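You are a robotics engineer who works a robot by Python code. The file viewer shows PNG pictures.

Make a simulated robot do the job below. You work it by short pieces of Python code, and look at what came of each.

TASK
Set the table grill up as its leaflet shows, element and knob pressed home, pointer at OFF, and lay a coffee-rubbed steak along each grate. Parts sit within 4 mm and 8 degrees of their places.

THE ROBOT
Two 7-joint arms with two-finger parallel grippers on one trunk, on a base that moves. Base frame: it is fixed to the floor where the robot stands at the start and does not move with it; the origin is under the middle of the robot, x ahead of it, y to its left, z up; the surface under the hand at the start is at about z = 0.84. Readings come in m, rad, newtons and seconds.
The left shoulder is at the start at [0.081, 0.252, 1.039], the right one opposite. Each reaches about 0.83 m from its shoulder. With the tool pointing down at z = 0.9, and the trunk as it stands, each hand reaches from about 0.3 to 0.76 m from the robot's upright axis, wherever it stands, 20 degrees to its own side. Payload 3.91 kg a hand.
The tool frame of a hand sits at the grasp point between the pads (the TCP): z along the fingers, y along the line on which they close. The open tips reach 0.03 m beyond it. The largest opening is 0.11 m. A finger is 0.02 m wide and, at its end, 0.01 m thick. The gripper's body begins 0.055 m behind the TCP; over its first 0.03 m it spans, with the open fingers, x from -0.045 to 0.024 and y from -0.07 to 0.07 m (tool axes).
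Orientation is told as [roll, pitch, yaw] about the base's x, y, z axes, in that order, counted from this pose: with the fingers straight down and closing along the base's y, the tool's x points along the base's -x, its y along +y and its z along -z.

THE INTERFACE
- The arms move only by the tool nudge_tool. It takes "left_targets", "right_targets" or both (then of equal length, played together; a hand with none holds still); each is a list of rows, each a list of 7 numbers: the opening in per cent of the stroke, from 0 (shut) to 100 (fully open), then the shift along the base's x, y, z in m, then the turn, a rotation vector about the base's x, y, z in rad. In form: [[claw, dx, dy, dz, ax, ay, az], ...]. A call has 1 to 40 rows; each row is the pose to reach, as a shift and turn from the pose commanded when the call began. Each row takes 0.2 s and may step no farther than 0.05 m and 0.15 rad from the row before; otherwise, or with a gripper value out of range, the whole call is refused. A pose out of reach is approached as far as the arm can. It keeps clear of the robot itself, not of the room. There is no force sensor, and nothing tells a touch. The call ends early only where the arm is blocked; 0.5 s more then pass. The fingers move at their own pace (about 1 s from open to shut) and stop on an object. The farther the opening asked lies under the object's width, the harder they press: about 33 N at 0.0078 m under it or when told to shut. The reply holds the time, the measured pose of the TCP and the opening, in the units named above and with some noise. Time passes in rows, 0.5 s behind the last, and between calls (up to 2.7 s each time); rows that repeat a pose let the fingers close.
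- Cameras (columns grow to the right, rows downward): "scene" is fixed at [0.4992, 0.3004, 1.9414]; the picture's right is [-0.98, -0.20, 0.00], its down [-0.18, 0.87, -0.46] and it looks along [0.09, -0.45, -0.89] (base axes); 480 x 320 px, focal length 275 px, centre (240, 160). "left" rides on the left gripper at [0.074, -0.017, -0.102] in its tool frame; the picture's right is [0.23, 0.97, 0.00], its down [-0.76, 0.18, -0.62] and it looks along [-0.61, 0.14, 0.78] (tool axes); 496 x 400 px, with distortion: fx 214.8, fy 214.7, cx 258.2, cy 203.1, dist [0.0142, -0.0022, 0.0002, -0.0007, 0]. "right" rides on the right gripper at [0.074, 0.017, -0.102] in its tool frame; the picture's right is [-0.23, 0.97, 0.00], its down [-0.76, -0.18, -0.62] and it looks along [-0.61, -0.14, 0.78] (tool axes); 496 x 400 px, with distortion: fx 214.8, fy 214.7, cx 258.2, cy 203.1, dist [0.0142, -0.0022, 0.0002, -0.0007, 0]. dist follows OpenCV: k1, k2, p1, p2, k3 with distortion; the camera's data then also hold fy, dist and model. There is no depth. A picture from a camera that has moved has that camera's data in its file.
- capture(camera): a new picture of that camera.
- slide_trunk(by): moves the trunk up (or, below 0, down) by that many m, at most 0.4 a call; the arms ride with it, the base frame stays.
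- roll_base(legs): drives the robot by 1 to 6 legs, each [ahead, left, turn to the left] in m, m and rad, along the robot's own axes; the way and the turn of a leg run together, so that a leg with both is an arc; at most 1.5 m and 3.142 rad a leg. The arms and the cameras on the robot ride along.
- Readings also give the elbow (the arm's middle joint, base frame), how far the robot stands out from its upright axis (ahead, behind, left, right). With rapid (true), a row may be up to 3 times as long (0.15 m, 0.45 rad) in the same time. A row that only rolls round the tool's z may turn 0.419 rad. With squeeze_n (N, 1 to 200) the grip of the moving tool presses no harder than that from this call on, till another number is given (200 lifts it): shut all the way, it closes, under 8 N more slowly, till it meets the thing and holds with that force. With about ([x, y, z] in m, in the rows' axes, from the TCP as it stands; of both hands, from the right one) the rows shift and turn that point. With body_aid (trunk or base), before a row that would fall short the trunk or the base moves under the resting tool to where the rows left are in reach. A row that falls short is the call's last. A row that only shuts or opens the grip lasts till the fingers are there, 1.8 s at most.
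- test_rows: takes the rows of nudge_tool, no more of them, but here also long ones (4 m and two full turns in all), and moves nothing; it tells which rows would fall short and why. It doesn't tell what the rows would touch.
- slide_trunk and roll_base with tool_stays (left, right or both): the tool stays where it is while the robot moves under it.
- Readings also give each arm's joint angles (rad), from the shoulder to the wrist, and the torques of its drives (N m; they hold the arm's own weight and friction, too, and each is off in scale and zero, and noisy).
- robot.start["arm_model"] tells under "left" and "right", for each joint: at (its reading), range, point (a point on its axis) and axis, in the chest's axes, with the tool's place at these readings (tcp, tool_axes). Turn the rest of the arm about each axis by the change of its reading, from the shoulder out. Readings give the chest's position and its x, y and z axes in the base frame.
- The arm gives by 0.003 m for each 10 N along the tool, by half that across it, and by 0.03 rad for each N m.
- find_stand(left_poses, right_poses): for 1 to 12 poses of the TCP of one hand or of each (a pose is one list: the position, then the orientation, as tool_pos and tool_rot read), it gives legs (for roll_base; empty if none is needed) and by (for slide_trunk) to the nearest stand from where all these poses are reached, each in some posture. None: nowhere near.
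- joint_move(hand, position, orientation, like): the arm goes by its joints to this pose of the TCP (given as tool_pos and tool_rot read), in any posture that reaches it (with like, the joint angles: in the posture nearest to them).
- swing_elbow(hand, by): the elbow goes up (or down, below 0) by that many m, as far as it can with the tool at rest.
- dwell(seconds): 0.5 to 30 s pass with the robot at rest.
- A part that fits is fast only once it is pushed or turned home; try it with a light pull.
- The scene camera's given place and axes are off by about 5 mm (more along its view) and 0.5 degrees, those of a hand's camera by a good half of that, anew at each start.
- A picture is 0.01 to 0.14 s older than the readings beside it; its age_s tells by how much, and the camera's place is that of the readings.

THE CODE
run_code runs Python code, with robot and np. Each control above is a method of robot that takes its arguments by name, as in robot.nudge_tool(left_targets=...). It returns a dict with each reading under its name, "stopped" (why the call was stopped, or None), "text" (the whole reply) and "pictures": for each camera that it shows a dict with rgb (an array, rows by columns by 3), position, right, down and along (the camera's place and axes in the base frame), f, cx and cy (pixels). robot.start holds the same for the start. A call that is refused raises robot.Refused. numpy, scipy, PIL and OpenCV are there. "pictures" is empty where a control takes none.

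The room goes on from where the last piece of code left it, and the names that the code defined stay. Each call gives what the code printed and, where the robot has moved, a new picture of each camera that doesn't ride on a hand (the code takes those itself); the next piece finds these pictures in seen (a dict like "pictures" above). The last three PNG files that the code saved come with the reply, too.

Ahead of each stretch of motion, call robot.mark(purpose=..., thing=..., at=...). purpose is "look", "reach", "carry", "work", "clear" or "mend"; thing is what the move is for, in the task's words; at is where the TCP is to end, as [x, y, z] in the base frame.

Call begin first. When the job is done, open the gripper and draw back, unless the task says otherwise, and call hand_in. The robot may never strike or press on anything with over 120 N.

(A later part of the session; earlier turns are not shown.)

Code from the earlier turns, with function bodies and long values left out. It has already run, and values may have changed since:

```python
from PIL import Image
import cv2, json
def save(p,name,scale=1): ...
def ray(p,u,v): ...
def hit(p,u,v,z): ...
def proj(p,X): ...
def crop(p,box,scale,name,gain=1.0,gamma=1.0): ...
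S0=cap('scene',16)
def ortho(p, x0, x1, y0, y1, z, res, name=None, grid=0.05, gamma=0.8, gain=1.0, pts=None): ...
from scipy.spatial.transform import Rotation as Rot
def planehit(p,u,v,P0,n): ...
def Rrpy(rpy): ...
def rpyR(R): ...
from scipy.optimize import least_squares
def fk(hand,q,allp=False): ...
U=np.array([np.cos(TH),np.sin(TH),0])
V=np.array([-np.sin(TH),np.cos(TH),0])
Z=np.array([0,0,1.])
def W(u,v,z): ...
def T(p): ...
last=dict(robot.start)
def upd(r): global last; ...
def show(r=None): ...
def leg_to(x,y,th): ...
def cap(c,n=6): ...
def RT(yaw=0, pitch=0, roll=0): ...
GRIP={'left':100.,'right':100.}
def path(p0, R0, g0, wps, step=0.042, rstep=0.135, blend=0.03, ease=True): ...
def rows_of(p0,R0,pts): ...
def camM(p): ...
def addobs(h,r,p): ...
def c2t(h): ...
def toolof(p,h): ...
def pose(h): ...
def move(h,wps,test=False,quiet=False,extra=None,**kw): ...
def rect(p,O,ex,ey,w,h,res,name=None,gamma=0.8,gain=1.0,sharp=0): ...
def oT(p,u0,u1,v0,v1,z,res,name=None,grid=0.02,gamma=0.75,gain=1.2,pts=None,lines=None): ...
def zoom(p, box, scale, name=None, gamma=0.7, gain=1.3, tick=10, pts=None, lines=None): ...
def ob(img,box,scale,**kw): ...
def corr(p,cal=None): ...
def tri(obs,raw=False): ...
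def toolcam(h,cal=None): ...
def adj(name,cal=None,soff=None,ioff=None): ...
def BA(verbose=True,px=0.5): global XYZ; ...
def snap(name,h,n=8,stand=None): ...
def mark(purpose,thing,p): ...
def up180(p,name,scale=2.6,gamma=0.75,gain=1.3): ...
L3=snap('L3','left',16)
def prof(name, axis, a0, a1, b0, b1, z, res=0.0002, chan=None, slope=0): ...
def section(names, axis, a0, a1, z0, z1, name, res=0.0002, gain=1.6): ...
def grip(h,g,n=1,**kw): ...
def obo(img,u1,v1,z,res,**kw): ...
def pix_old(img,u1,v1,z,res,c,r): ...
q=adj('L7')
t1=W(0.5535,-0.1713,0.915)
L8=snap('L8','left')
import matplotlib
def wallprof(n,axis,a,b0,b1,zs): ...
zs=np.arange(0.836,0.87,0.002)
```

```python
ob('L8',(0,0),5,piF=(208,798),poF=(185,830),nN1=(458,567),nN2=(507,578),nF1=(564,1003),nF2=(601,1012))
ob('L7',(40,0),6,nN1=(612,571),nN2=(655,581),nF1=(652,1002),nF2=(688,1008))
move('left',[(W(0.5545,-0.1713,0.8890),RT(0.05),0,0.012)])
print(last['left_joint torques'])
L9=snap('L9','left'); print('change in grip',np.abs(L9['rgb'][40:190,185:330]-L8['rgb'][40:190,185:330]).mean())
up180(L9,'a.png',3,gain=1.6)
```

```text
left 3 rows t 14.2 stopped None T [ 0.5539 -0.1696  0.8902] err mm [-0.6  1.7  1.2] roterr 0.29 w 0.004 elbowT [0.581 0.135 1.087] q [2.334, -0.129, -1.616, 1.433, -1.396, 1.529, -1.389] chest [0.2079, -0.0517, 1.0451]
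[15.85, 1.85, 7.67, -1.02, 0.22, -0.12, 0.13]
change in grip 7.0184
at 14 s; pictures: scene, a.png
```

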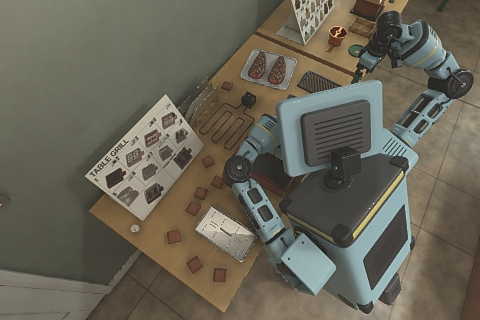

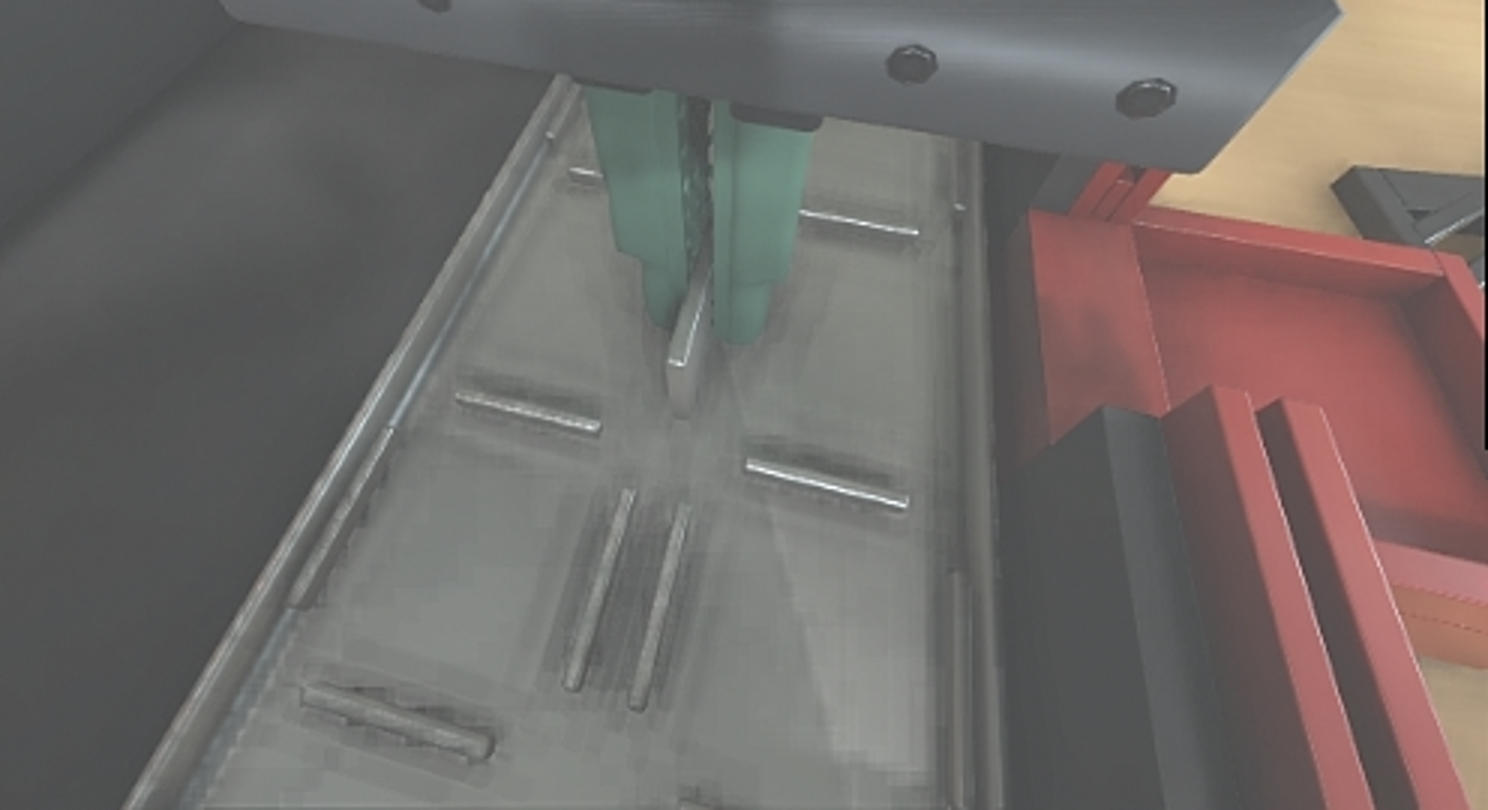

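```python
move('left',[(W(0.5541,-0.1722,0.8895),None,0,0.012)])
print(last['left_joint torques'])
mark('clear','the first tray',W(0.554,-0.172,0.95))
grip('left',24)
L10=snap('L10','left')
oT(adj('L10'),0.47,0.63,-0.26,-0.09,0.8565,0.0002,'b.png',grid=0.01,gain=1.5)
```

```text
left 2 rows t 14.8 stopped None T [ 0.5528 -0.1721  0.8897] err mm [-1.3  0.1  0.2] roterr 0.16 w 0.004 elbowT [0.58  0.136 1.086] q [2.332, -0.138, -1.616, 1.419, -1.398, 1.531, -1.393] chest [0.2079, -0.0513, 1.0451]
[16.15, 0.96, 7.59, -0.36, 0.29, -0.57, 0.01]
left grip 24 w 0.0266 t 15.6 None
at 16 s; pictures: scene, b.png
```

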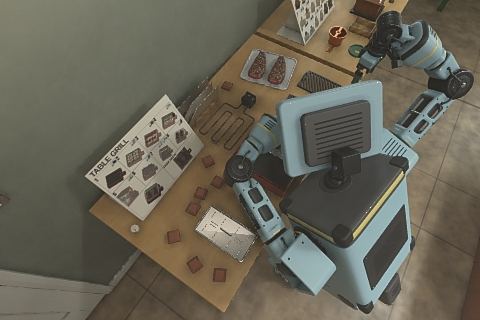

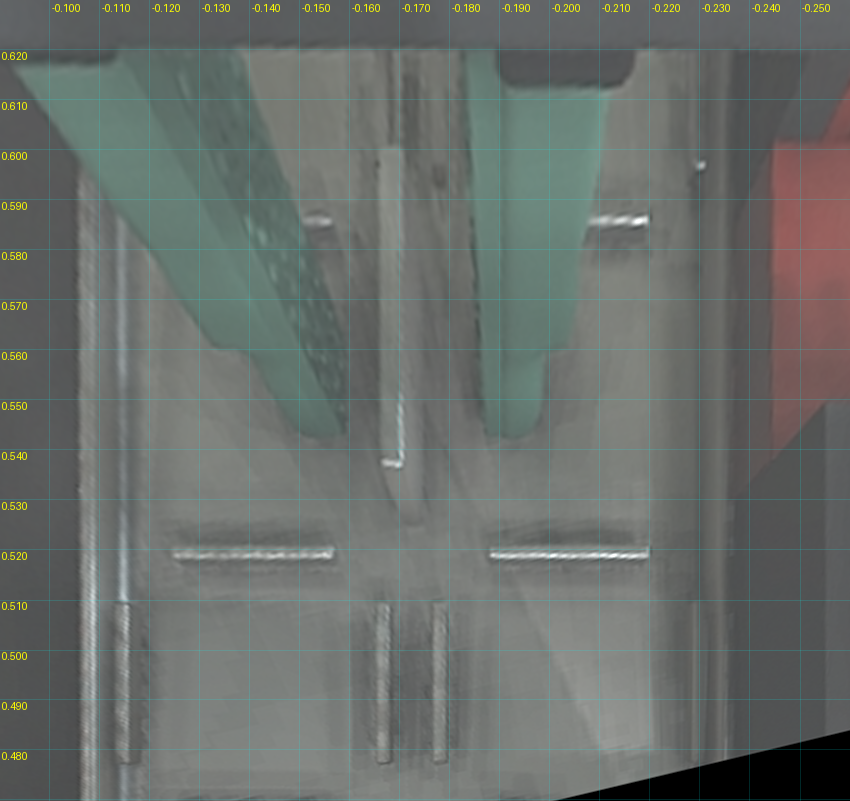

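```python
g=W(0.537,0.2865,0.877)
mark('reach','the second tray',g)
move('left',[(W(0.553,-0.170,0.935),None,26,0.035),(W(0.552,-0.13,0.965),None,30),(W(0.54,0.12,0.965),None,32),(W(0.537,0.27,0.94),RT(0.3),32),(g+[0,0,0.035],RT(0.3),32,0.03)])
L11=snap('L11','left')
oT(adj('L11'),0.45,0.65,0.2,0.38,0.8445,0.0002,'a.png',grid=0.01,gain=1.2)
up180(L11,'b.png')
```

```text
left 15 rows t 19.1 stopped None T [0.5382 0.287  0.9124] err mm [1.2 0.5 0.4] roterr 0.35 w 0.0351 elbowT [0.43  0.572 1.053] q [2.29, 1.391, -1.442, 2.466, -1.351, 1.714, -1.838] chest [0.2065, -0.0495, 1.0496]
at 19 s; pictures: scene, a.png, b.png
```

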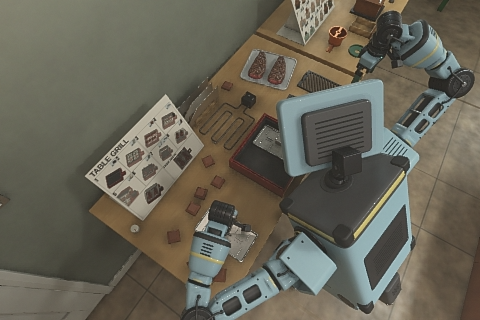

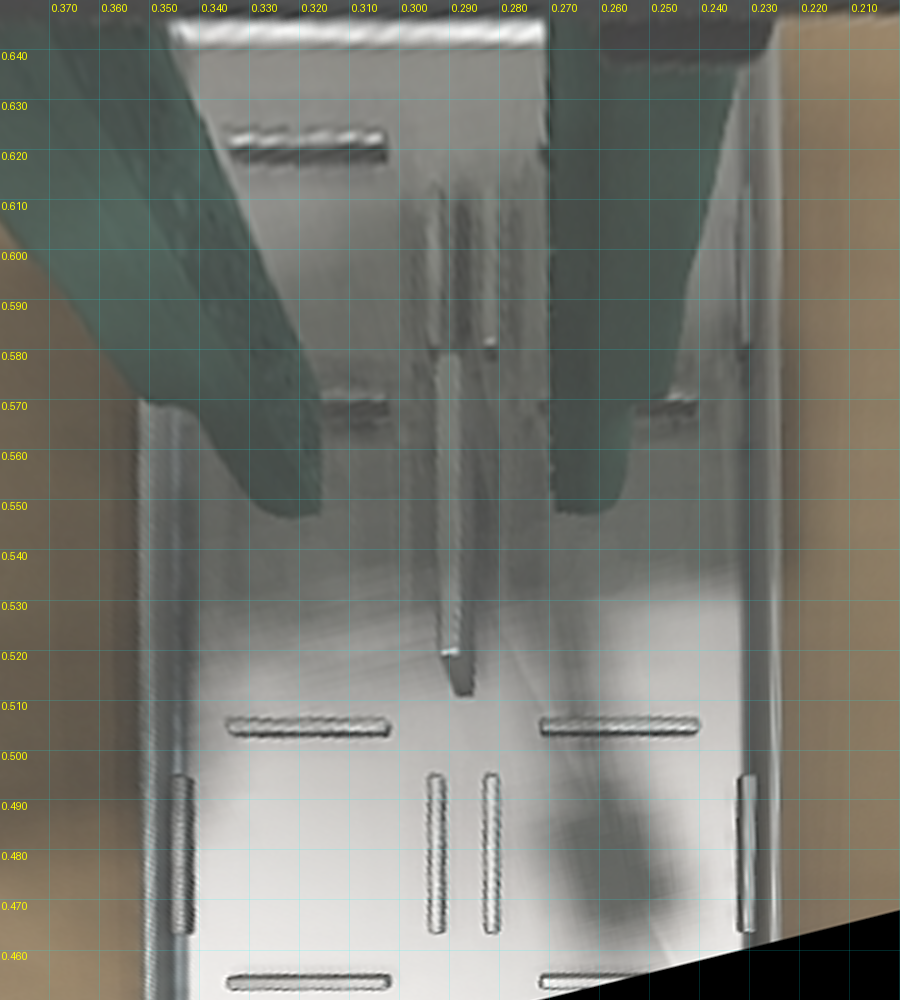

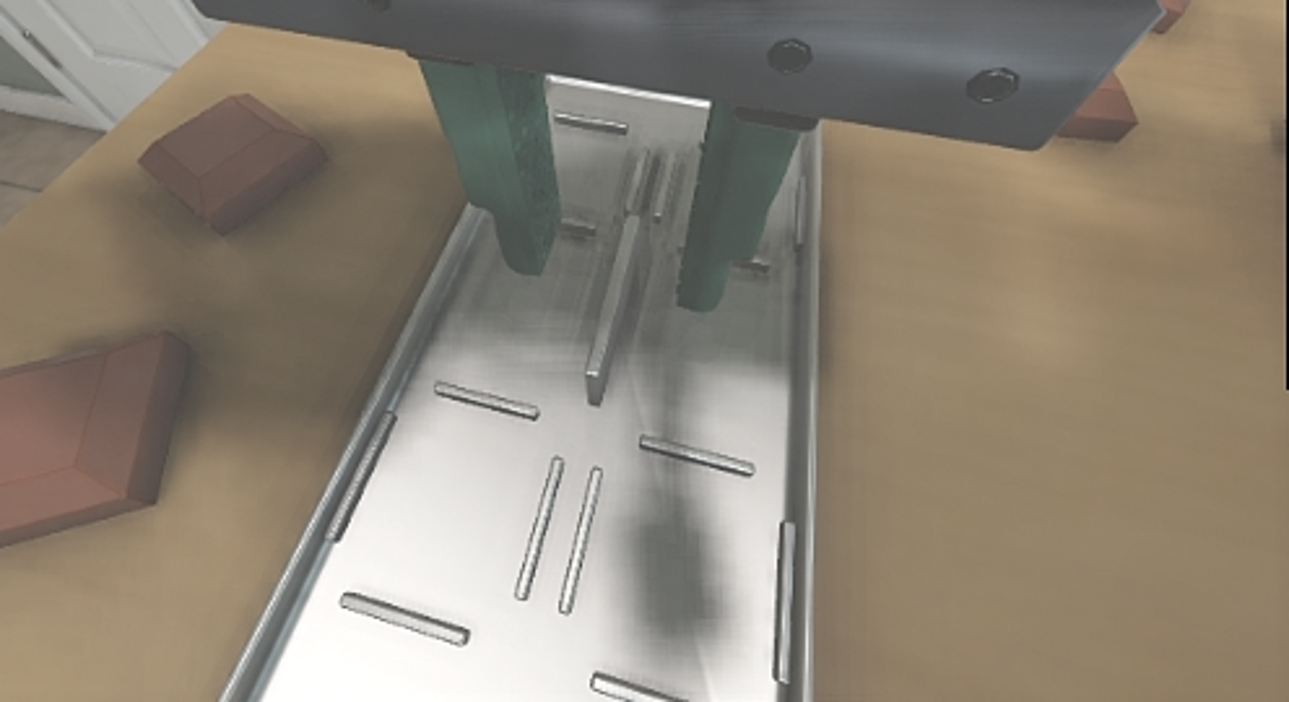

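```python
CMD={}; OFFS={}
def resetcmd(h): p,R=pose(h); CMD[h]=(p,R); OFFS[h]=[np.zeros(6)]
resetcmd('left'); resetcmd('right')
def move(h,wps,test=False,quiet=False,extra=None,exact=False,**kw):
    pm,Rm=pose(h); pc,Rc=CMD[h]
    offnow=np.r_[pm-pc,Rot.from_matrix(Rm@Rc.T).as_rotvec()]
    off=offnow if exact else 0.5*offnow+0.5*np.mean(OFFS[h][-6:],0)
    p0=pc+off[:3]; R0_=Rot.from_rotvec(off[3:]).as_matrix()@Rc
    pts=path(p0,R0_,GRIP[h],wps)
    if extra: pts+= [(pts[-1][0],pts[-1][1],g) for g in extra]
    rows=rows_of(p0,R0_,pts)
    if test:
        r=robot.test_rows(**{h+'_targets':rows}); print(len(rows),'rows:',r['text']); return r
    r=upd(robot.nudge_tool(**{h+'_targets':rows},**kw)); GRIP[h]=rows[-1][0]
    for hh in ['left','right']: addobs(hh,r,robot.capture(camera=hh)['pictures'][hh])
    p1,R1_=pose(h); CMD[h]=(pc+np.array(rows[-1][1:4]),Rot.from_rotvec(rows[-1][4:]).as_matrix()@Rc)
    o=np.r_[p1-CMD[h][0],Rot.from_matrix(R1_@CMD[h][1].T).as_rotvec()]
    if r['stopped'] or np.linalg.norm(o[:3])>0.02: print('!!',r['stopped'],r['text'][:400]); resetcmd(h)
    else: OFFS[h].append(o)
    if not quiet:
        print(h,len(rows),'rows t',r['t'],'T',np.round(T(p1),4),'err mm',np.round(1000*(T(p1)-T(pts[-1][0])),1),'off',np.round(1000*T(o[:3]),1),'roterr',np.round(np.degrees(T(Rot.from_matrix(R1_@pts[-1][1].T).as_rotvec())),2),'w',r[h+'_gripper_width'],'elbowT',np.round(T(r[h+'_elbow']),3),'\n   q',r[h+'_joint angles'],'tau',r[h+'_joint torques'])
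    return r
obo('L11',0.65,0.38,0.8445,0.0002,t2rRni=(620,727),t2rLfo=(308,141))
g=W(0.5373,0.2872,0.877)
move('left',[(g,RT(0),30,0.02)]); grip('left',0)
L12=snap('L12','left'); p12,R12=toolof(L12,'left'); print(T(p12),np.degrees(rpyR(R12))+[0,0,21.5])
oT(adj('L12'),0.46,0.62,0.205,0.375,0.8445,0.0002,'a.png',grid=0.01,gain=1.2)
mark('carry','the second tray',W(0.5535,-0.0453,0.889))
move('left',[(W(0.539,0.28,0.92),None,0,0.03),(W(0.545,0.22,0.968),None,0,0.04),(W(0.553,-0.03,0.968),RT(0.05),0),(W(0.5535,-0.0453,0.952),RT(0.05),0,0.025)])
L13=snap('L13','left'); p13,R13=toolof(L13,'left')
oT(adj('L13'),0.47,0.63,-0.135,0.045,0.8445+p13[2]-p12[2],0.0002,'b.png',grid=0.01,gain=1.3)
up180(L13,'c.png',3,gain=1.6)
```

```text
left 3 rows t 20.0 T [0.5372 0.2877 0.8779] err mm [-0.1  0.5  0.9] off [-0.1  0.5  0.9] roterr [-0.01  0.24 -0.24] w 0.0335 elbowT [0.423 0.572 1.045] 
   q [2.203, 1.408, -1.487, 2.491, -1.463, 1.644, -1.859] tau [6.94, 0.33, 5.77, -1.19, -0.02, -0.05, 0.03]
left grip 0 w 0.0037 t 20.8 None
[0.53733012 0.28789694 0.87784514] [-0.03719857  0.22452789 -0.10496178]
left 12 rows t 23.7 T [ 0.5517 -0.0477  0.9522] err mm [-1.8 -2.4  0.2] off [-1.8 -2.   0.8] roterr [-0.17 -0.14 -0.24] w 0.0037 elbowT [0.605 0.257 1.114] 
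   q [2.402, 0.237, -1.491, 1.85, -1.312, 1.632, -1.316] tau [17.16, 1.96, 9.05, -1.9, 0.22, 0.0, 0.09]
at 24 s; pictures: scene, a.png, b.png, c.png
```

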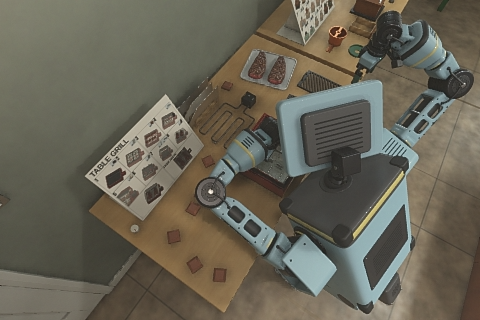

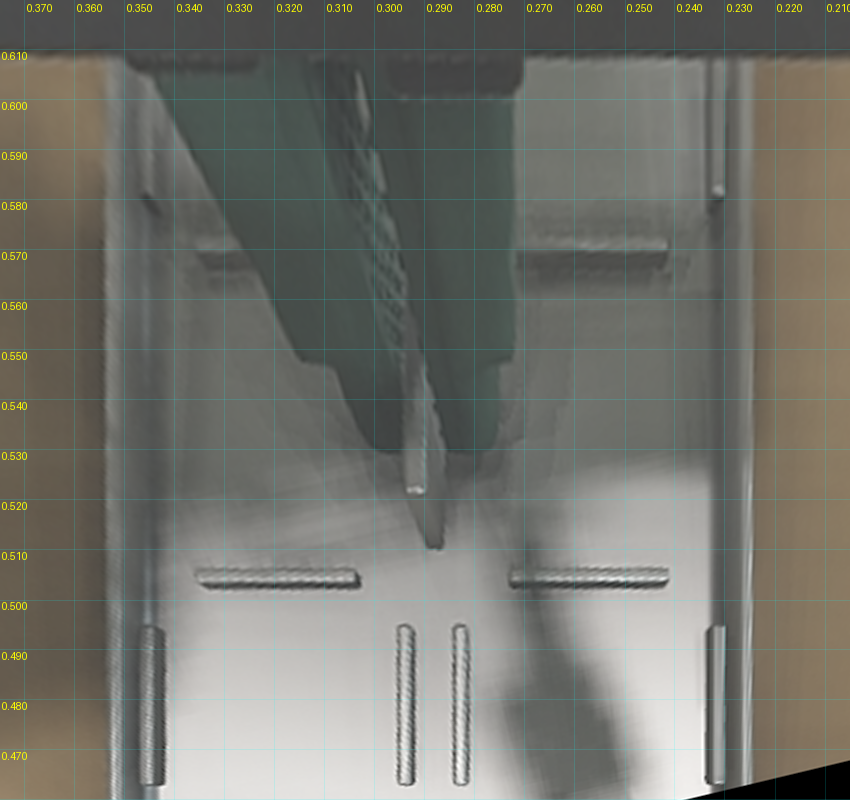

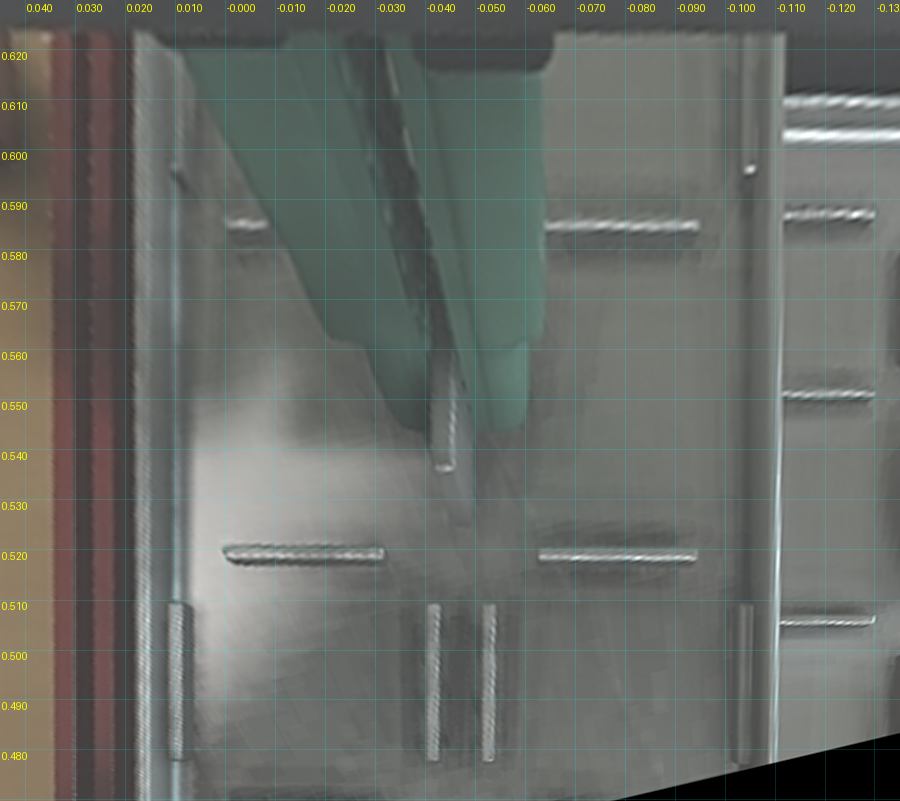

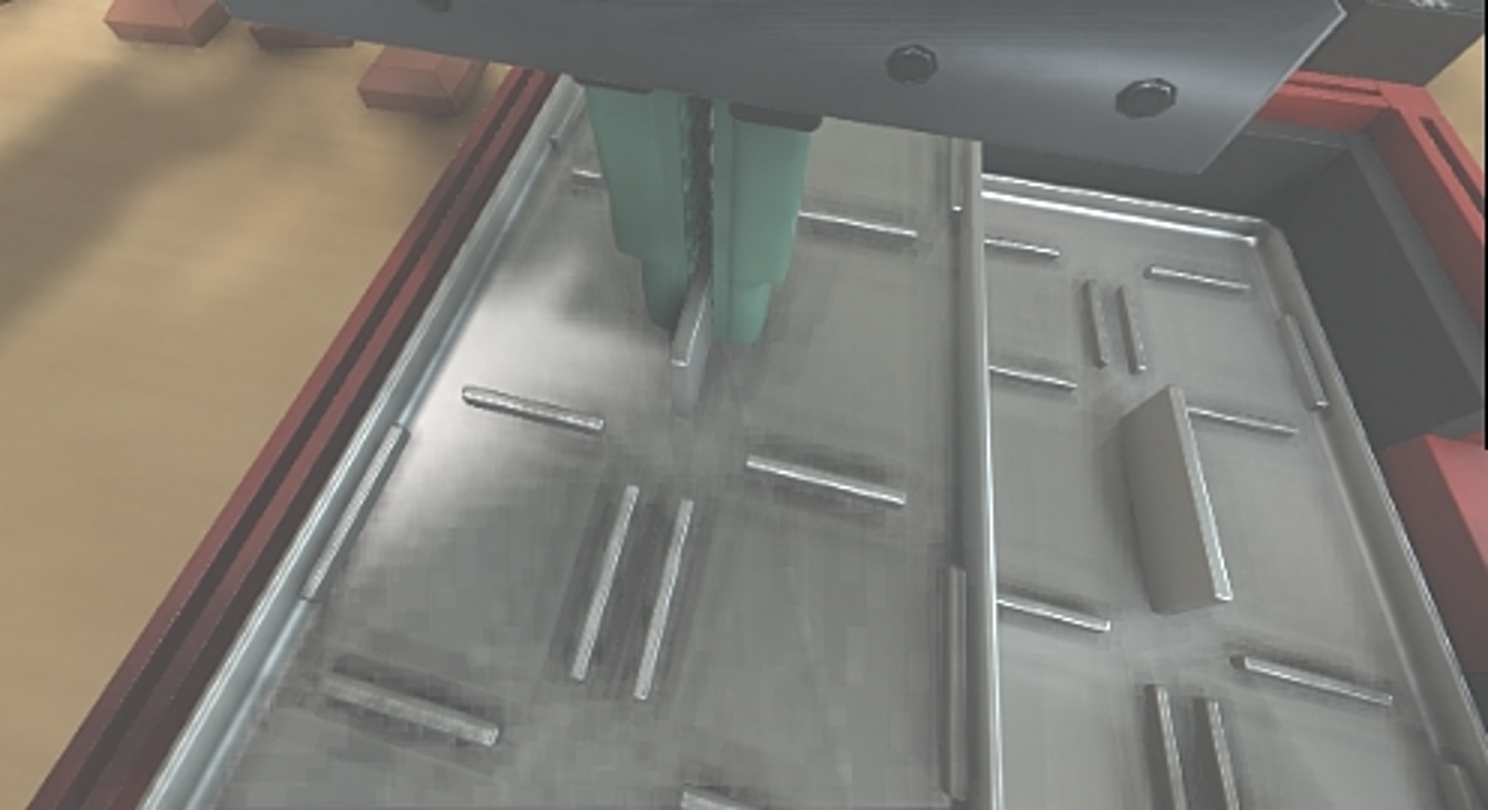

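```python
move('left',[(W(0.5529,-0.0461,0.94),RT(0.05),0,0.015),(W(0.5529,-0.0461,0.906),RT(0.05),0,0.015)],exact=True)
L14=snap('L14','left'); p14,R14=toolof(L14,'left')
oT(adj('L14'),0.47,0.63,-0.2,0.045,0.8445+p14[2]-p12[2],0.0002,'b.png',grid=0.01,gain=1.3)
```

```text
left 4 rows t 24.9 T [ 0.5543 -0.0457  0.9053] err mm [ 1.4  0.4 -0.7] off [-0.4 -1.5  0.1] roterr [-0.29 -0.03  0.29] w 0.0037 elbowT [0.608 0.26  1.087] 
   q [2.325, 0.25, -1.552, 1.888, -1.405, 1.574, -1.295] tau [17.18, 0.96, 8.85, -1.31, 0.06, -0.04, 0.08]
at 25 s; pictures: scene, b.png
```

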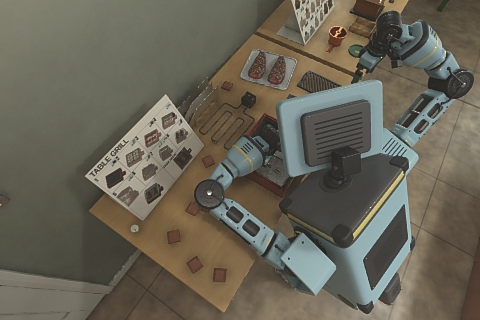

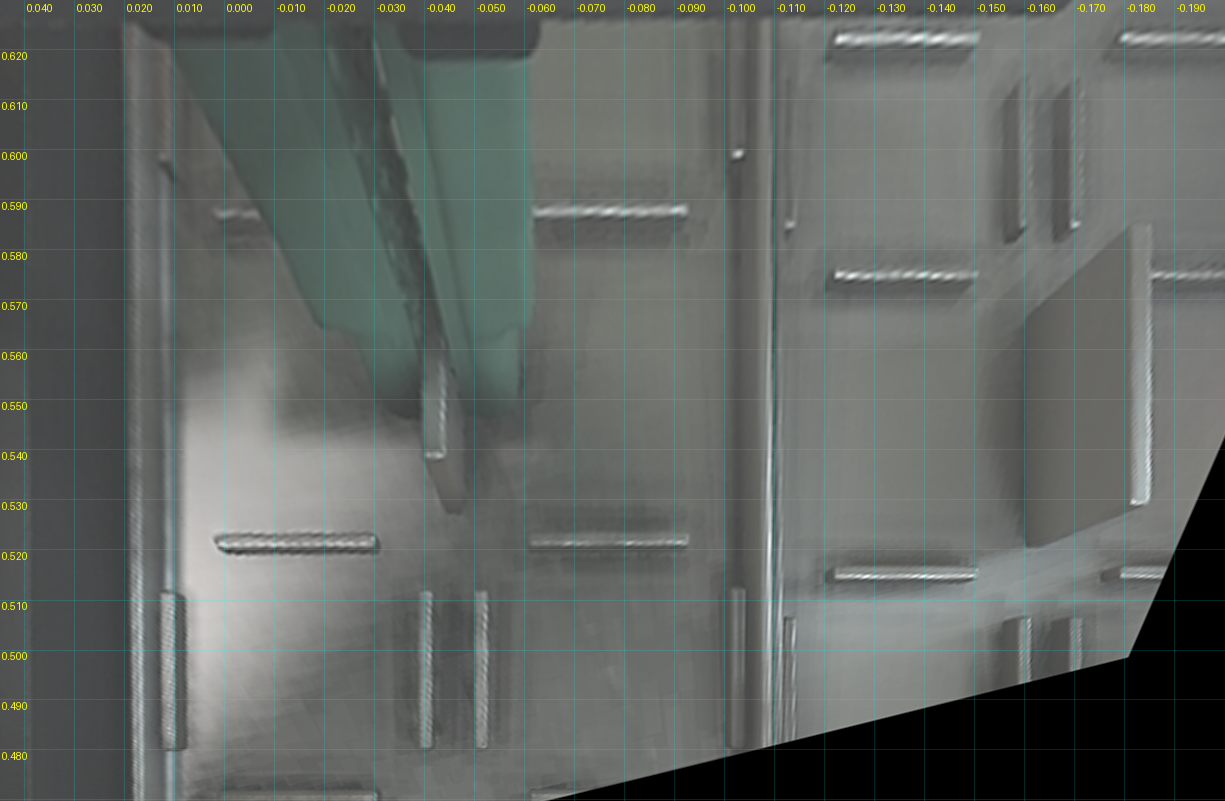

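```python
move('left',[(W(0.5536,-0.0460,0.8908),RT(0.05),0,0.012)],exact=True)
mark('clear','the second tray',W(0.554,-0.046,0.95))
grip('left',24)
L15=snap('L15','left')
oT(adj('L15'),0.47,0.63,-0.2,0.045,0.8565,0.0002,'a.png',grid=0.01,gain=1.4)
zoom(L11,(350,40,496,250),6,'b.png',gamma=0.6,gain=1.8)
zoom(L3,(130,0,230,90),10,'c.png',gamma=0.6,gain=1.6)
```

```text
left 3 rows t 26.0 T [ 0.5543 -0.0459  0.8924] err mm [0.7 0.1 1.6] off [ 0.3 -1.4  1.7] roterr [ 0.23  0.11 -0.25] w 0.0037 elbowT [0.607 0.259 1.082] 
   q [2.304, 0.246, -1.569, 1.89, -1.426, 1.566, -1.3] tau [16.32, 0.31, 8.1, -1.57, -0.02, 0.18, 0.04]
left grip 24 w 0.0267 t 26.5 None
at 27 s; pictures: scene, a.png, b.png, c.png
```

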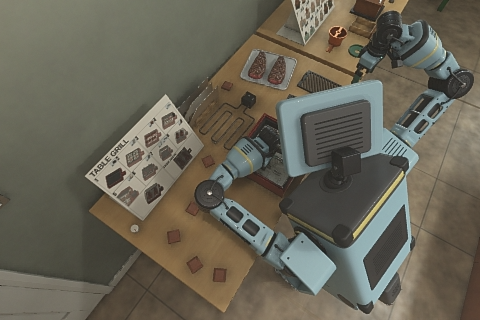

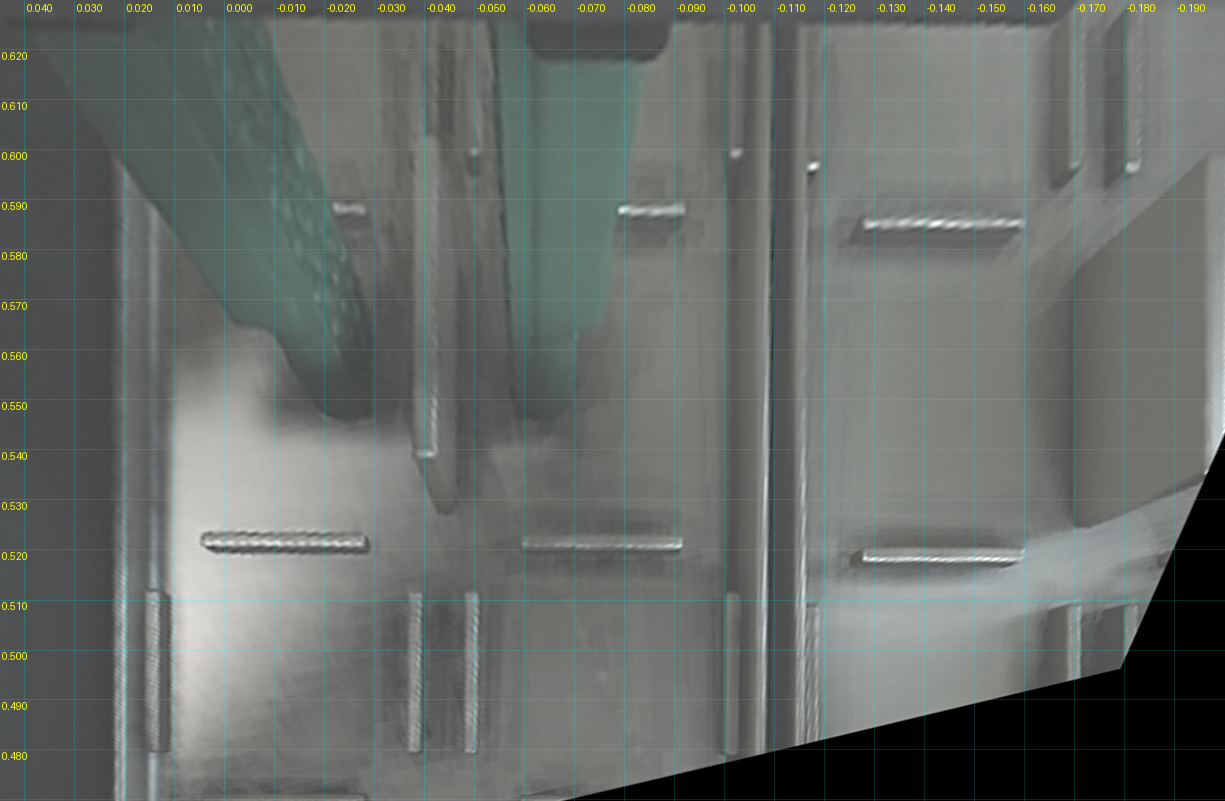

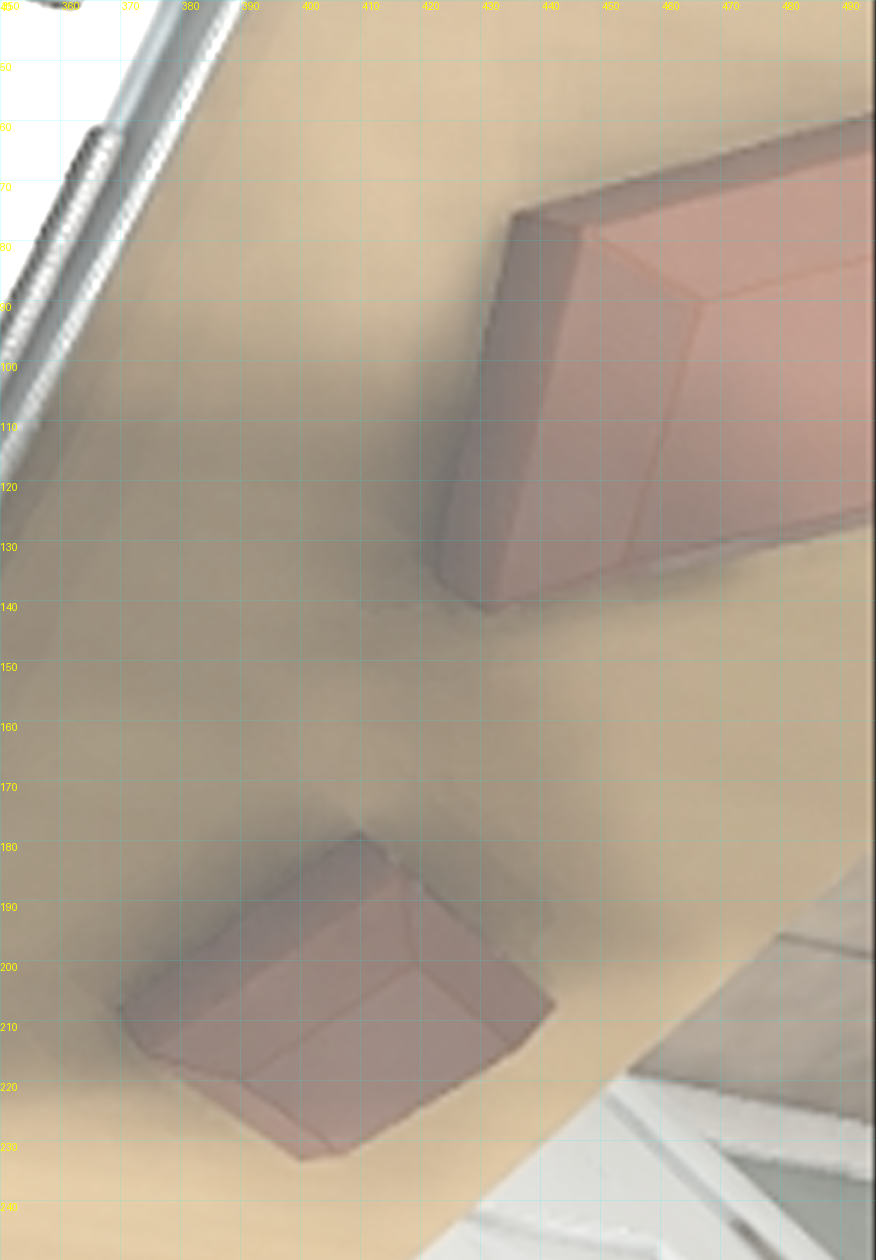

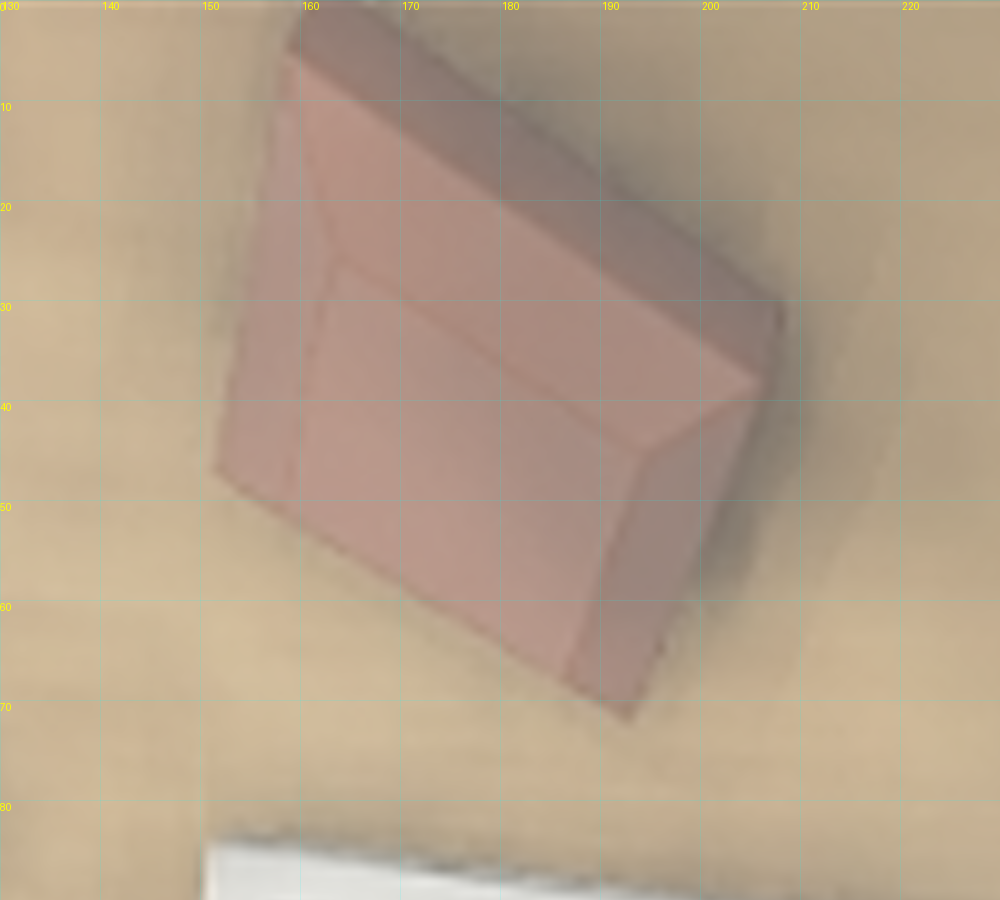

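```python
def rot2(a): a=np.radians(a); return np.array([[np.cos(a),-np.sin(a)],[np.sin(a),np.cos(a)]])
def bpt(b,sh,lev,su,sv,z0=0.84):
    a,h1,t,h2=sh; s=[a,a,t][lev]/2; z=[0,h1,h2][lev]
    xy=np.array(b[:2])+rot2(b[2])@np.array([su*s,sv*s]); return W(xy[0],xy[1],z0+z)
obsB=[('L11',0,(350,40),6,[(0,-1,-1,512,214),(1,-1,-1,582,229),(2,-1,-1,703,299),(1,1,-1,488,614),(2,1,-1,621,566),(0,1,-1,428,572)]),
      ('L11',1,(350,40),6,[(0,-1,-1,360,830),(1,-1,-1,402,874),(2,-1,-1,418,966),(0,1,-1,116,1008),(1,1,-1,146,1054),(2,1,-1,240,1080),(1,-1,1,556,1004),(2,-1,1,520,1047),(2,1,1,342,1155),(1,1,1,300,1161)]),
      ('L3',2,(130,0),10,[(1,-1,-1,288,53),(2,-1,-1,335,257),(0,-1,1,787,305),(1,-1,1,762,382),(2,-1,1,644,453),(1,1,1,631,724),(2,1,1,565,681),(1,1,-1,214,472),(2,1,-1,288,519)])]
def f(x):
    sh=x[:4]; r=[]
    for img,i,box,s,l in obsB:
        for lev,su,sv,c,rr in l: r.append(proj(adj(img),bpt(x[5+3*i:8+3*i],sh,lev,su,sv,x[4]))-np.array(box)-np.array([c,rr])/s)
    return np.r_[np.concatenate(r),(x[4]-0.84)/0.001]
sol=least_squares(f,[0.045,0.011,0.03,0.02,0.84,0.47,0.424,25,0.57,0.446,-25,0.786,0.066,-25]); print(np.round(sol.x,4),np.round(sol.fun,1))
BSH=sol.x[:4]
oT(S0,0.42,1.02,-0.4,0.52,0.85,0.0006,'a.png',grid=0.05)
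```

```text
[ 4.52000e-02  1.23000e-02  2.96000e-02  2.11000e-02  8.40000e-01
  4.68300e-01  4.26200e-01  2.88481e+01  5.66300e-01  4.47700e-01
 -2.15860e+01  7.84400e-01  6.89000e-02 -2.90685e+01] [-0.1 -0.6  0.2 -0.  -0.2  0.5 -0.2 -0.4 -0.2 -0.1  0.5  0.6 -0.2 -0.2
  0.2 -0.3 -0.3 -0.1  0.  -0.2 -0.1 -0.1 -0.   0.3  0.2  0.2 -0.2  0.5
  0.3 -0.   0.2 -0.  -0.2  0.2  0.  -0.1 -0.1 -0.   0.1  0.1  0.1  0.4
  0.1 -0.6  0.1  0.   0.4  0.2 -0.4 -0.4 -0. ]
at 27 s; pictures: a.png
```

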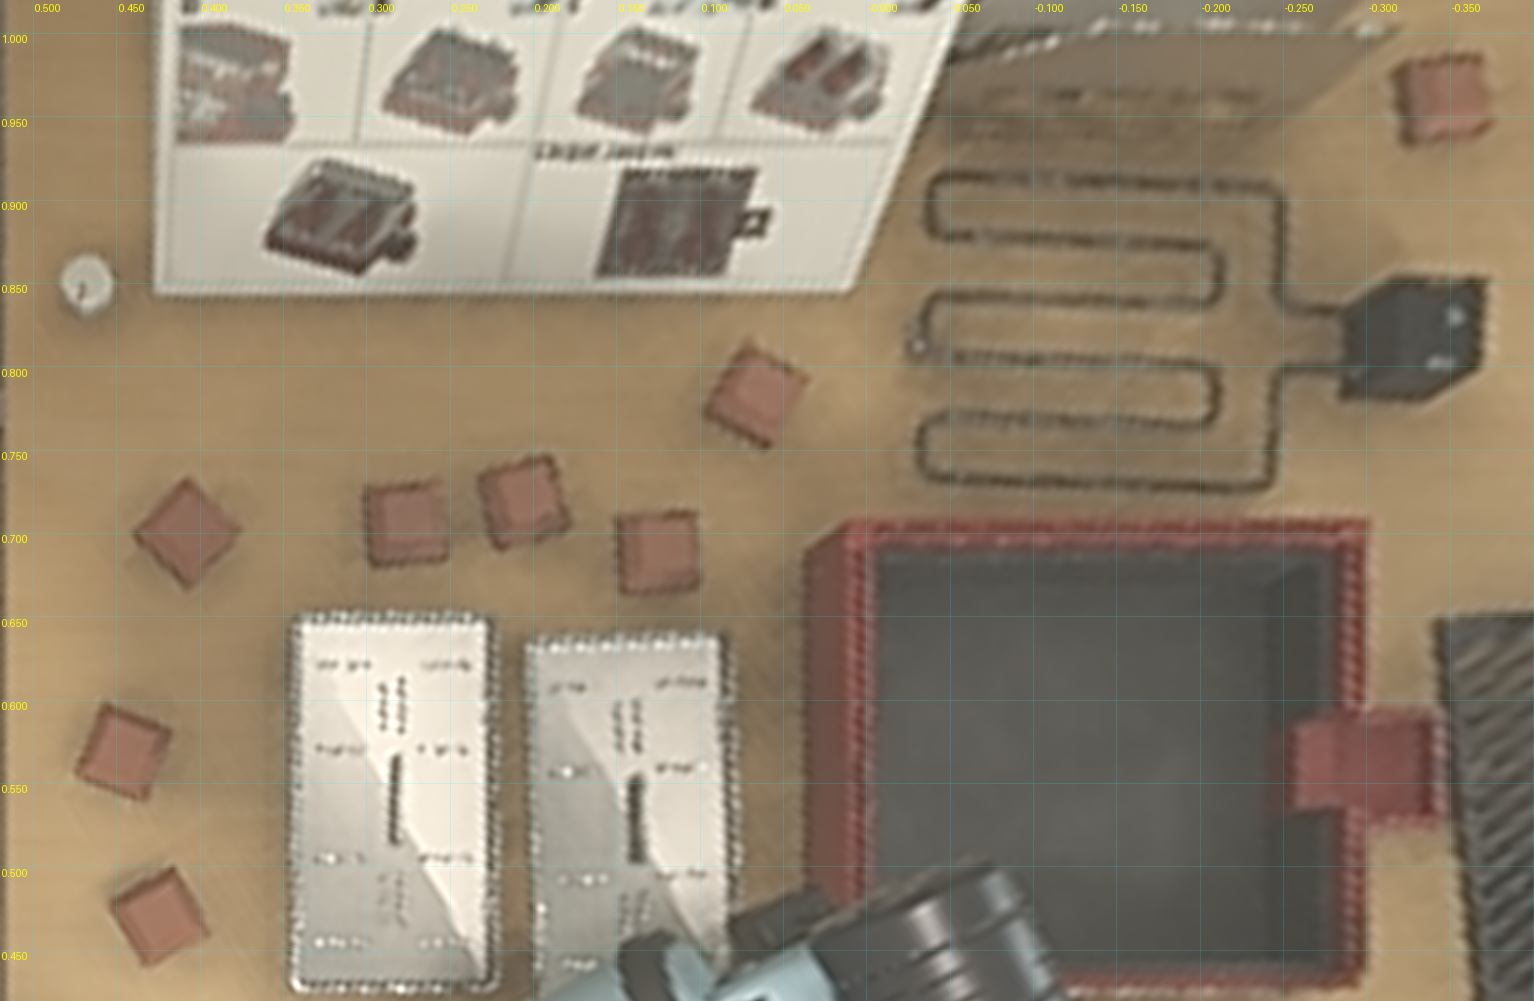

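```python
from scipy.optimize import minimize
from scipy.ndimage import map_coordinates
BSH=np.array([0.045,0.012,0.0296,0.021])
def bq_edges(b,camT,z0=0.84):
    a,h1,t,h2=BSH; Rm=rot2(b[2]); cs=[(1,1),(-1,1),(-1,-1),(1,-1)]
    def P3(s,z,c): return np.r_[np.array(b[:2])+Rm@np.array(c)*s/2,z0+z]
    lo=[P3(a,0,c) for c in cs]; mi=[P3(a,h1,c) for c in cs]; to=[P3(t,h2,c) for c in cs]; E=[]
    vs=[];vt=[]
    for i in range(4):
        j=(i+1)%4
        n=np.cross(lo[j]-lo[i],mi[i]-lo[i]); vs.append((camT-lo[i])@n>0)
        n=np.cross(mi[j]-mi[i],to[i]-mi[i]); vt.append((camT-mi[i])@n>0)
    for i in range(4):
        j=(i+1)%4
        if vs[i]: E.append((lo[i],lo[j],0.6))
        if vs[i] or vt[i]: E.append((mi[i],mi[j],1.0))
        E.append((to[i],to[j],1.0 if not vt[i] else 0.4))
        if vs[i] or vs[i-1]: E.append((lo[i],mi[i],0.6))
        if vt[i] or vt[i-1]: E.append((mi[i],to[i],0.6))
    return E
def selfmask(p):
    # 1 where the room is seen, 0 on the gripper
    a=np.asarray(p['rgb'],np.float32); H,Wd=a.shape[:2]; m=np.ones((H,Wd),np.uint8)
    if p['cam']=='scene': return m
    poly={'left':[(25,250),(55,222),(72,200),(97,209),(415,257),(460,320),(496,340),(496,400),(0,400),(0,330)],'right':[(55,315),(92,252),(405,208),(430,203),(470,250),(496,300),(496,400),(0,400),(0,360)]}[p['cam']]
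    cv2.fillPoly(m,[np.array(poly,np.int32)],0); m[280:]=0
    g=cv2.GaussianBlur(a,(0,0),0.8); gr=((g[...,1]>g[...,0]*1.13+1)&(g[...,1]>=g[...,2]*0.99)); gr[:125]=False
    m[cv2.dilate(gr.astype(np.uint8),np.ones((5,5),np.uint8))>0]=0; m[:2]=0; m[:,:3]=0; m[:,-3:]=0
    return m
MT=np.stack([U,V,Z],1)
def edgefit(names,model,x0,scales,sigmas=(2.5,1.2,0.7),verbose=False,starts=None):
    # model(x,camT)-> list of (A,B,weight) in table frame; maximises the colour gradient across the edges
    views=[]
    for n in names:
        p=adj(n) if isinstance(n,str) else n; a=np.log(np.asarray(p['rgb'],np.float32)+10); views.append((p,a,selfmask(p).astype(np.float32),T(p['position'])))
    x=np.array(x0,float); scales=np.array(scales,float); fs=np.linspace(0.08,0.92,12)
    def mk(sig):
        G=[]
        for p,a,m,c in views:
            s=cv2.GaussianBlur(a,(0,0),sig); G.append((cv2.Sobel(s,cv2.CV_32F,1,0,ksize=1),cv2.Sobel(s,cv2.CV_32F,0,1,ksize=1)))
        def score(xx):
            tot=0
            for (p,a,m,c),(gx,gy) in zip(views,G):
                E=model(xx,c)
                if not E: continue
                A_=np.array([e[0] for e in E])@MT.T; B_=np.array([e[1] for e in E])@MT.T; w=np.array([e[2] for e in E])
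                Pp=proj(p,A_[:,None]+(B_-A_)[:,None]*fs[None,:,None]); d=Pp[:,-1]-Pp[:,0]; ln=np.linalg.norm(d,axis=1)+1e-9; nn=np.stack([-d[:,1],d[:,0]],1)/ln[:,None]
                co=[Pp[...,1].ravel(),Pp[...,0].ravel()]
                mm=map_coordinates(m,co,order=1,cval=0).reshape(len(E),-1)
                g=np.stack([map_coordinates(gx[...,k],co,order=1).reshape(len(E),-1)*nn[:,:1]+map_coordinates(gy[...,k],co,order=1).reshape(len(E),-1)*nn[:,1:] for k in range(3)],-1)
                val=np.linalg.norm(g,axis=-1)+2*np.abs(g[...,0]-g[...,1])
                tot+=((np.sqrt(val+0.002)*mm).mean(1)*w*np.minimum(ln,60)).sum()
            return tot
        return score
    for k,sig in enumerate(sigmas):
        sc=mk(sig)
        if k==0 and starts is not None: x=max([x+np.array(s) for s in starts],key=sc)
        n=len(x); sim=np.vstack([np.zeros(n),np.eye(n)])*sig/2
        r=minimize(lambda d:-sc(x+d*scales),np.zeros(n),method='Nelder-Mead',options=dict(initial_simplex=sim,xatol=0.02,fatol=1e-3,maxiter=400)); x=x+r.x*scales
    return x
def overlay(n,E,name=None,pad=25,size=700,gain=1.6,gamma=0.65):
    p=adj(n) if isinstance(n,str) else n; Pp=proj(p,np.array([e[k] for e in E for k in (0,1)])@MT.T)
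    x0,y0=np.clip(Pp.min(0)-pad,0,[490,390]); x1,y1=np.clip(Pp.max(0)+pad,10,[496,400])
    return zoom(p,(x0,y0,x1,y1),size/max(x1-x0,y1-y0),name,gain=gain,gamma=gamma,tick=0,lines=[[e[0],e[1]] for e in E])
def side(ims,name):
    im=Image.new('RGB',(sum(i.width for i in ims),max(i.height for i in ims))); x=0
    for i in ims: im.paste(i,(x,0)); x+=i.width
    im.save(name)
BQ={0:[0.4683,0.4262,28.8],1:[0.5663,0.4477,-21.6],2:[0.7844,0.0689,-29.1],3:[0.699,0.407,45],4:[0.706,0.276,5],5:[0.719,0.205,17],6:[0.689,0.126,3],7:[0.961,-0.346,8]}
ims=[]
for i in [4,5,6]:
    b=edgefit(['L1'],bq_edges,BQ[i],[0.002,0.002,4],sigmas=(1.2,0.7)); print(i,np.round(b,4)); BQ[i]=list(b); ims.append(overlay('L1',bq_edges(b,T(adj('L1')['position'])),pad=8,size=450))
side(ims,'a.png')
def rp(pos,R): return [float(x) for x in pos]+[float(x) for x in rpyR(R)]
for i,y in [(6,93),(5,107),(4,95),(2,61),(3,45),(3,135),(1,68),(0,119),(0,29)]:
    r=robot.find_stand(left_poses=[rp(W(BQ[i][0],BQ[i][1],z),RT(y)) for z in (0.874,0.93)]); print(i,y,r['text'].replace('\n',' '))
for u in (0.495,0.611):
    for v in (-0.014,-0.204):
        r=robot.find_stand(left_poses=[rp(W(u,v,z),RT(90)) for z in (0.89,0.96)]); print(u,v,r['text'].replace('\n',' '))
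```

```text
4 [0.7044 0.2797 4.4666]
5 [ 0.7182  0.2087 15.9247]
6 [0.6882 0.1274 3.3102]
6 93 legs: [] by: 0.0
5 107 legs: [] by: 0.0
4 95 legs: [] by: 0.0
2 61 legs: [[0.075, 0.0, 0.0]] by: 0.0
3 45 legs: [] by: 0.0
3 135 legs: [] by: 0.0
1 68 legs: [] by: 0.0
0 119 legs: [] by: -0.1
0 29 legs: [] by: -0.1
0.495 -0.014 legs: [] by: 0.0
0.495 -0.204 legs: [[0.0, -0.075, 0.0]] by: 0.0
0.611 -0.014 legs: [] by: 0.0
0.611 -0.204 legs: [[0.075, -0.075, 0.0]] by: 0.0
at 27 s; pictures: scene, a.png
```

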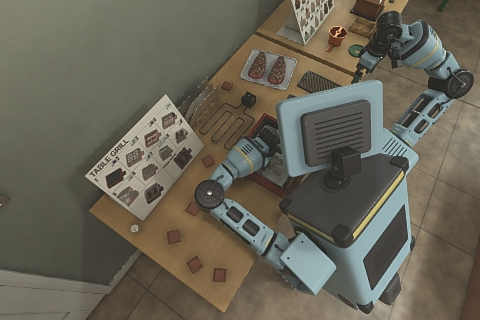

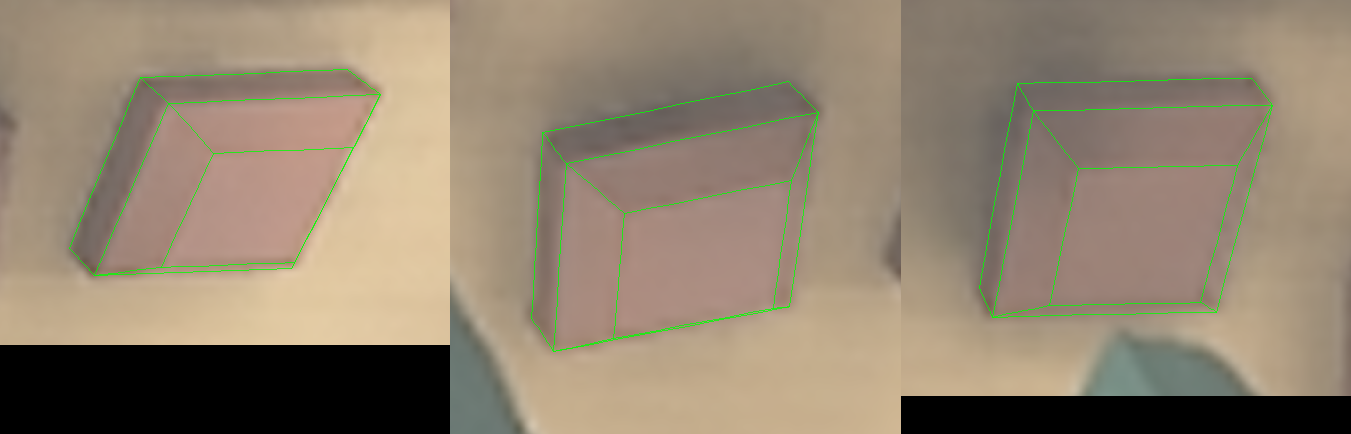

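```python
def testseq(h,poses,g=60):
    p0,R0_=pose(h); rows=[]; Rprev=R0_
    for p,R in poses: rows.append([g]+[float(x) for x in (p-p0)]+[float(x) for x in Rot.from_matrix(R@R0_.T).as_rotvec()])
    return robot.test_rows(**{h+'_targets':rows})['text']
up0=(W(0.554,-0.046,0.96),RT(0))
for i,y in [(6,93),(5,106),(4,95),(2,61),(3,45),(1,68),(0,119),(0,29)]:
    print(i,y,testseq('left',[up0,(W(BQ[i][0],BQ[i][1],0.95),RT(y)),(W(BQ[i][0],BQ[i][1],0.874),RT(y))]))
for u in (0.495,0.611):
    for v in (-0.014,-0.077,-0.141,-0.204):
        print(u,v,testseq('left',[up0,(W(0.69,0.126,0.95),RT(93)),(W(u,v,0.96),RT(90)),(W(u,v,0.89),RT(90))]))
```

```text
6 93 every row is in reach
5 106 every row is in reach
4 95 every row is in reach
2 61 every row is in reach
3 45 every row is in reach
1 68 every row is in reach
0 119 left hand would fall short: row 2, 3 (row 2: joint 4 at its end (1 is at the shoulder); short by 0.2 m and 0.873 rad; the last pose is in reach with the trunk moved by -0.1 m; with body_aid the robot looks for a place from which the rows are in reach)
0 29 left hand would fall short: row 2, 3 (row 2: joint 4 at its end (1 is at the shoulder); short by 0.205 m and 0.227 rad; the last pose is in reach with the trunk moved by -0.1 m; with body_aid the robot looks for a place from which the rows are in reach)
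0.495 -0.014 every row is in reach
0.495 -0.077 every row is in reach
0.495 -0.141 every row is in reach
0.495 -0.204 left hand would fall short: row 3, 4 (row 3: the arm would meet the robot's body; short by 0.034 m and 0.0 rad; the last pose is in reach with the trunk moved by 0.05 m; with body_aid the robot looks for a place from which the rows are in reach)
0.611 -0.014 every row is in reach
0.611 -0.077 every row is in reach
0.611 -0.141 every row is in reach
0.611 -0.204 left hand would fall short: row 3, 4 (row 3: the arm would meet the robot's body; short by 0.03 m and 0.0 rad; the last pose is in reach with the trunk moved by 0.05 m; with body_aid the robot looks for a place from which the rows are in reach)
at 27 s; pictures: scene
```

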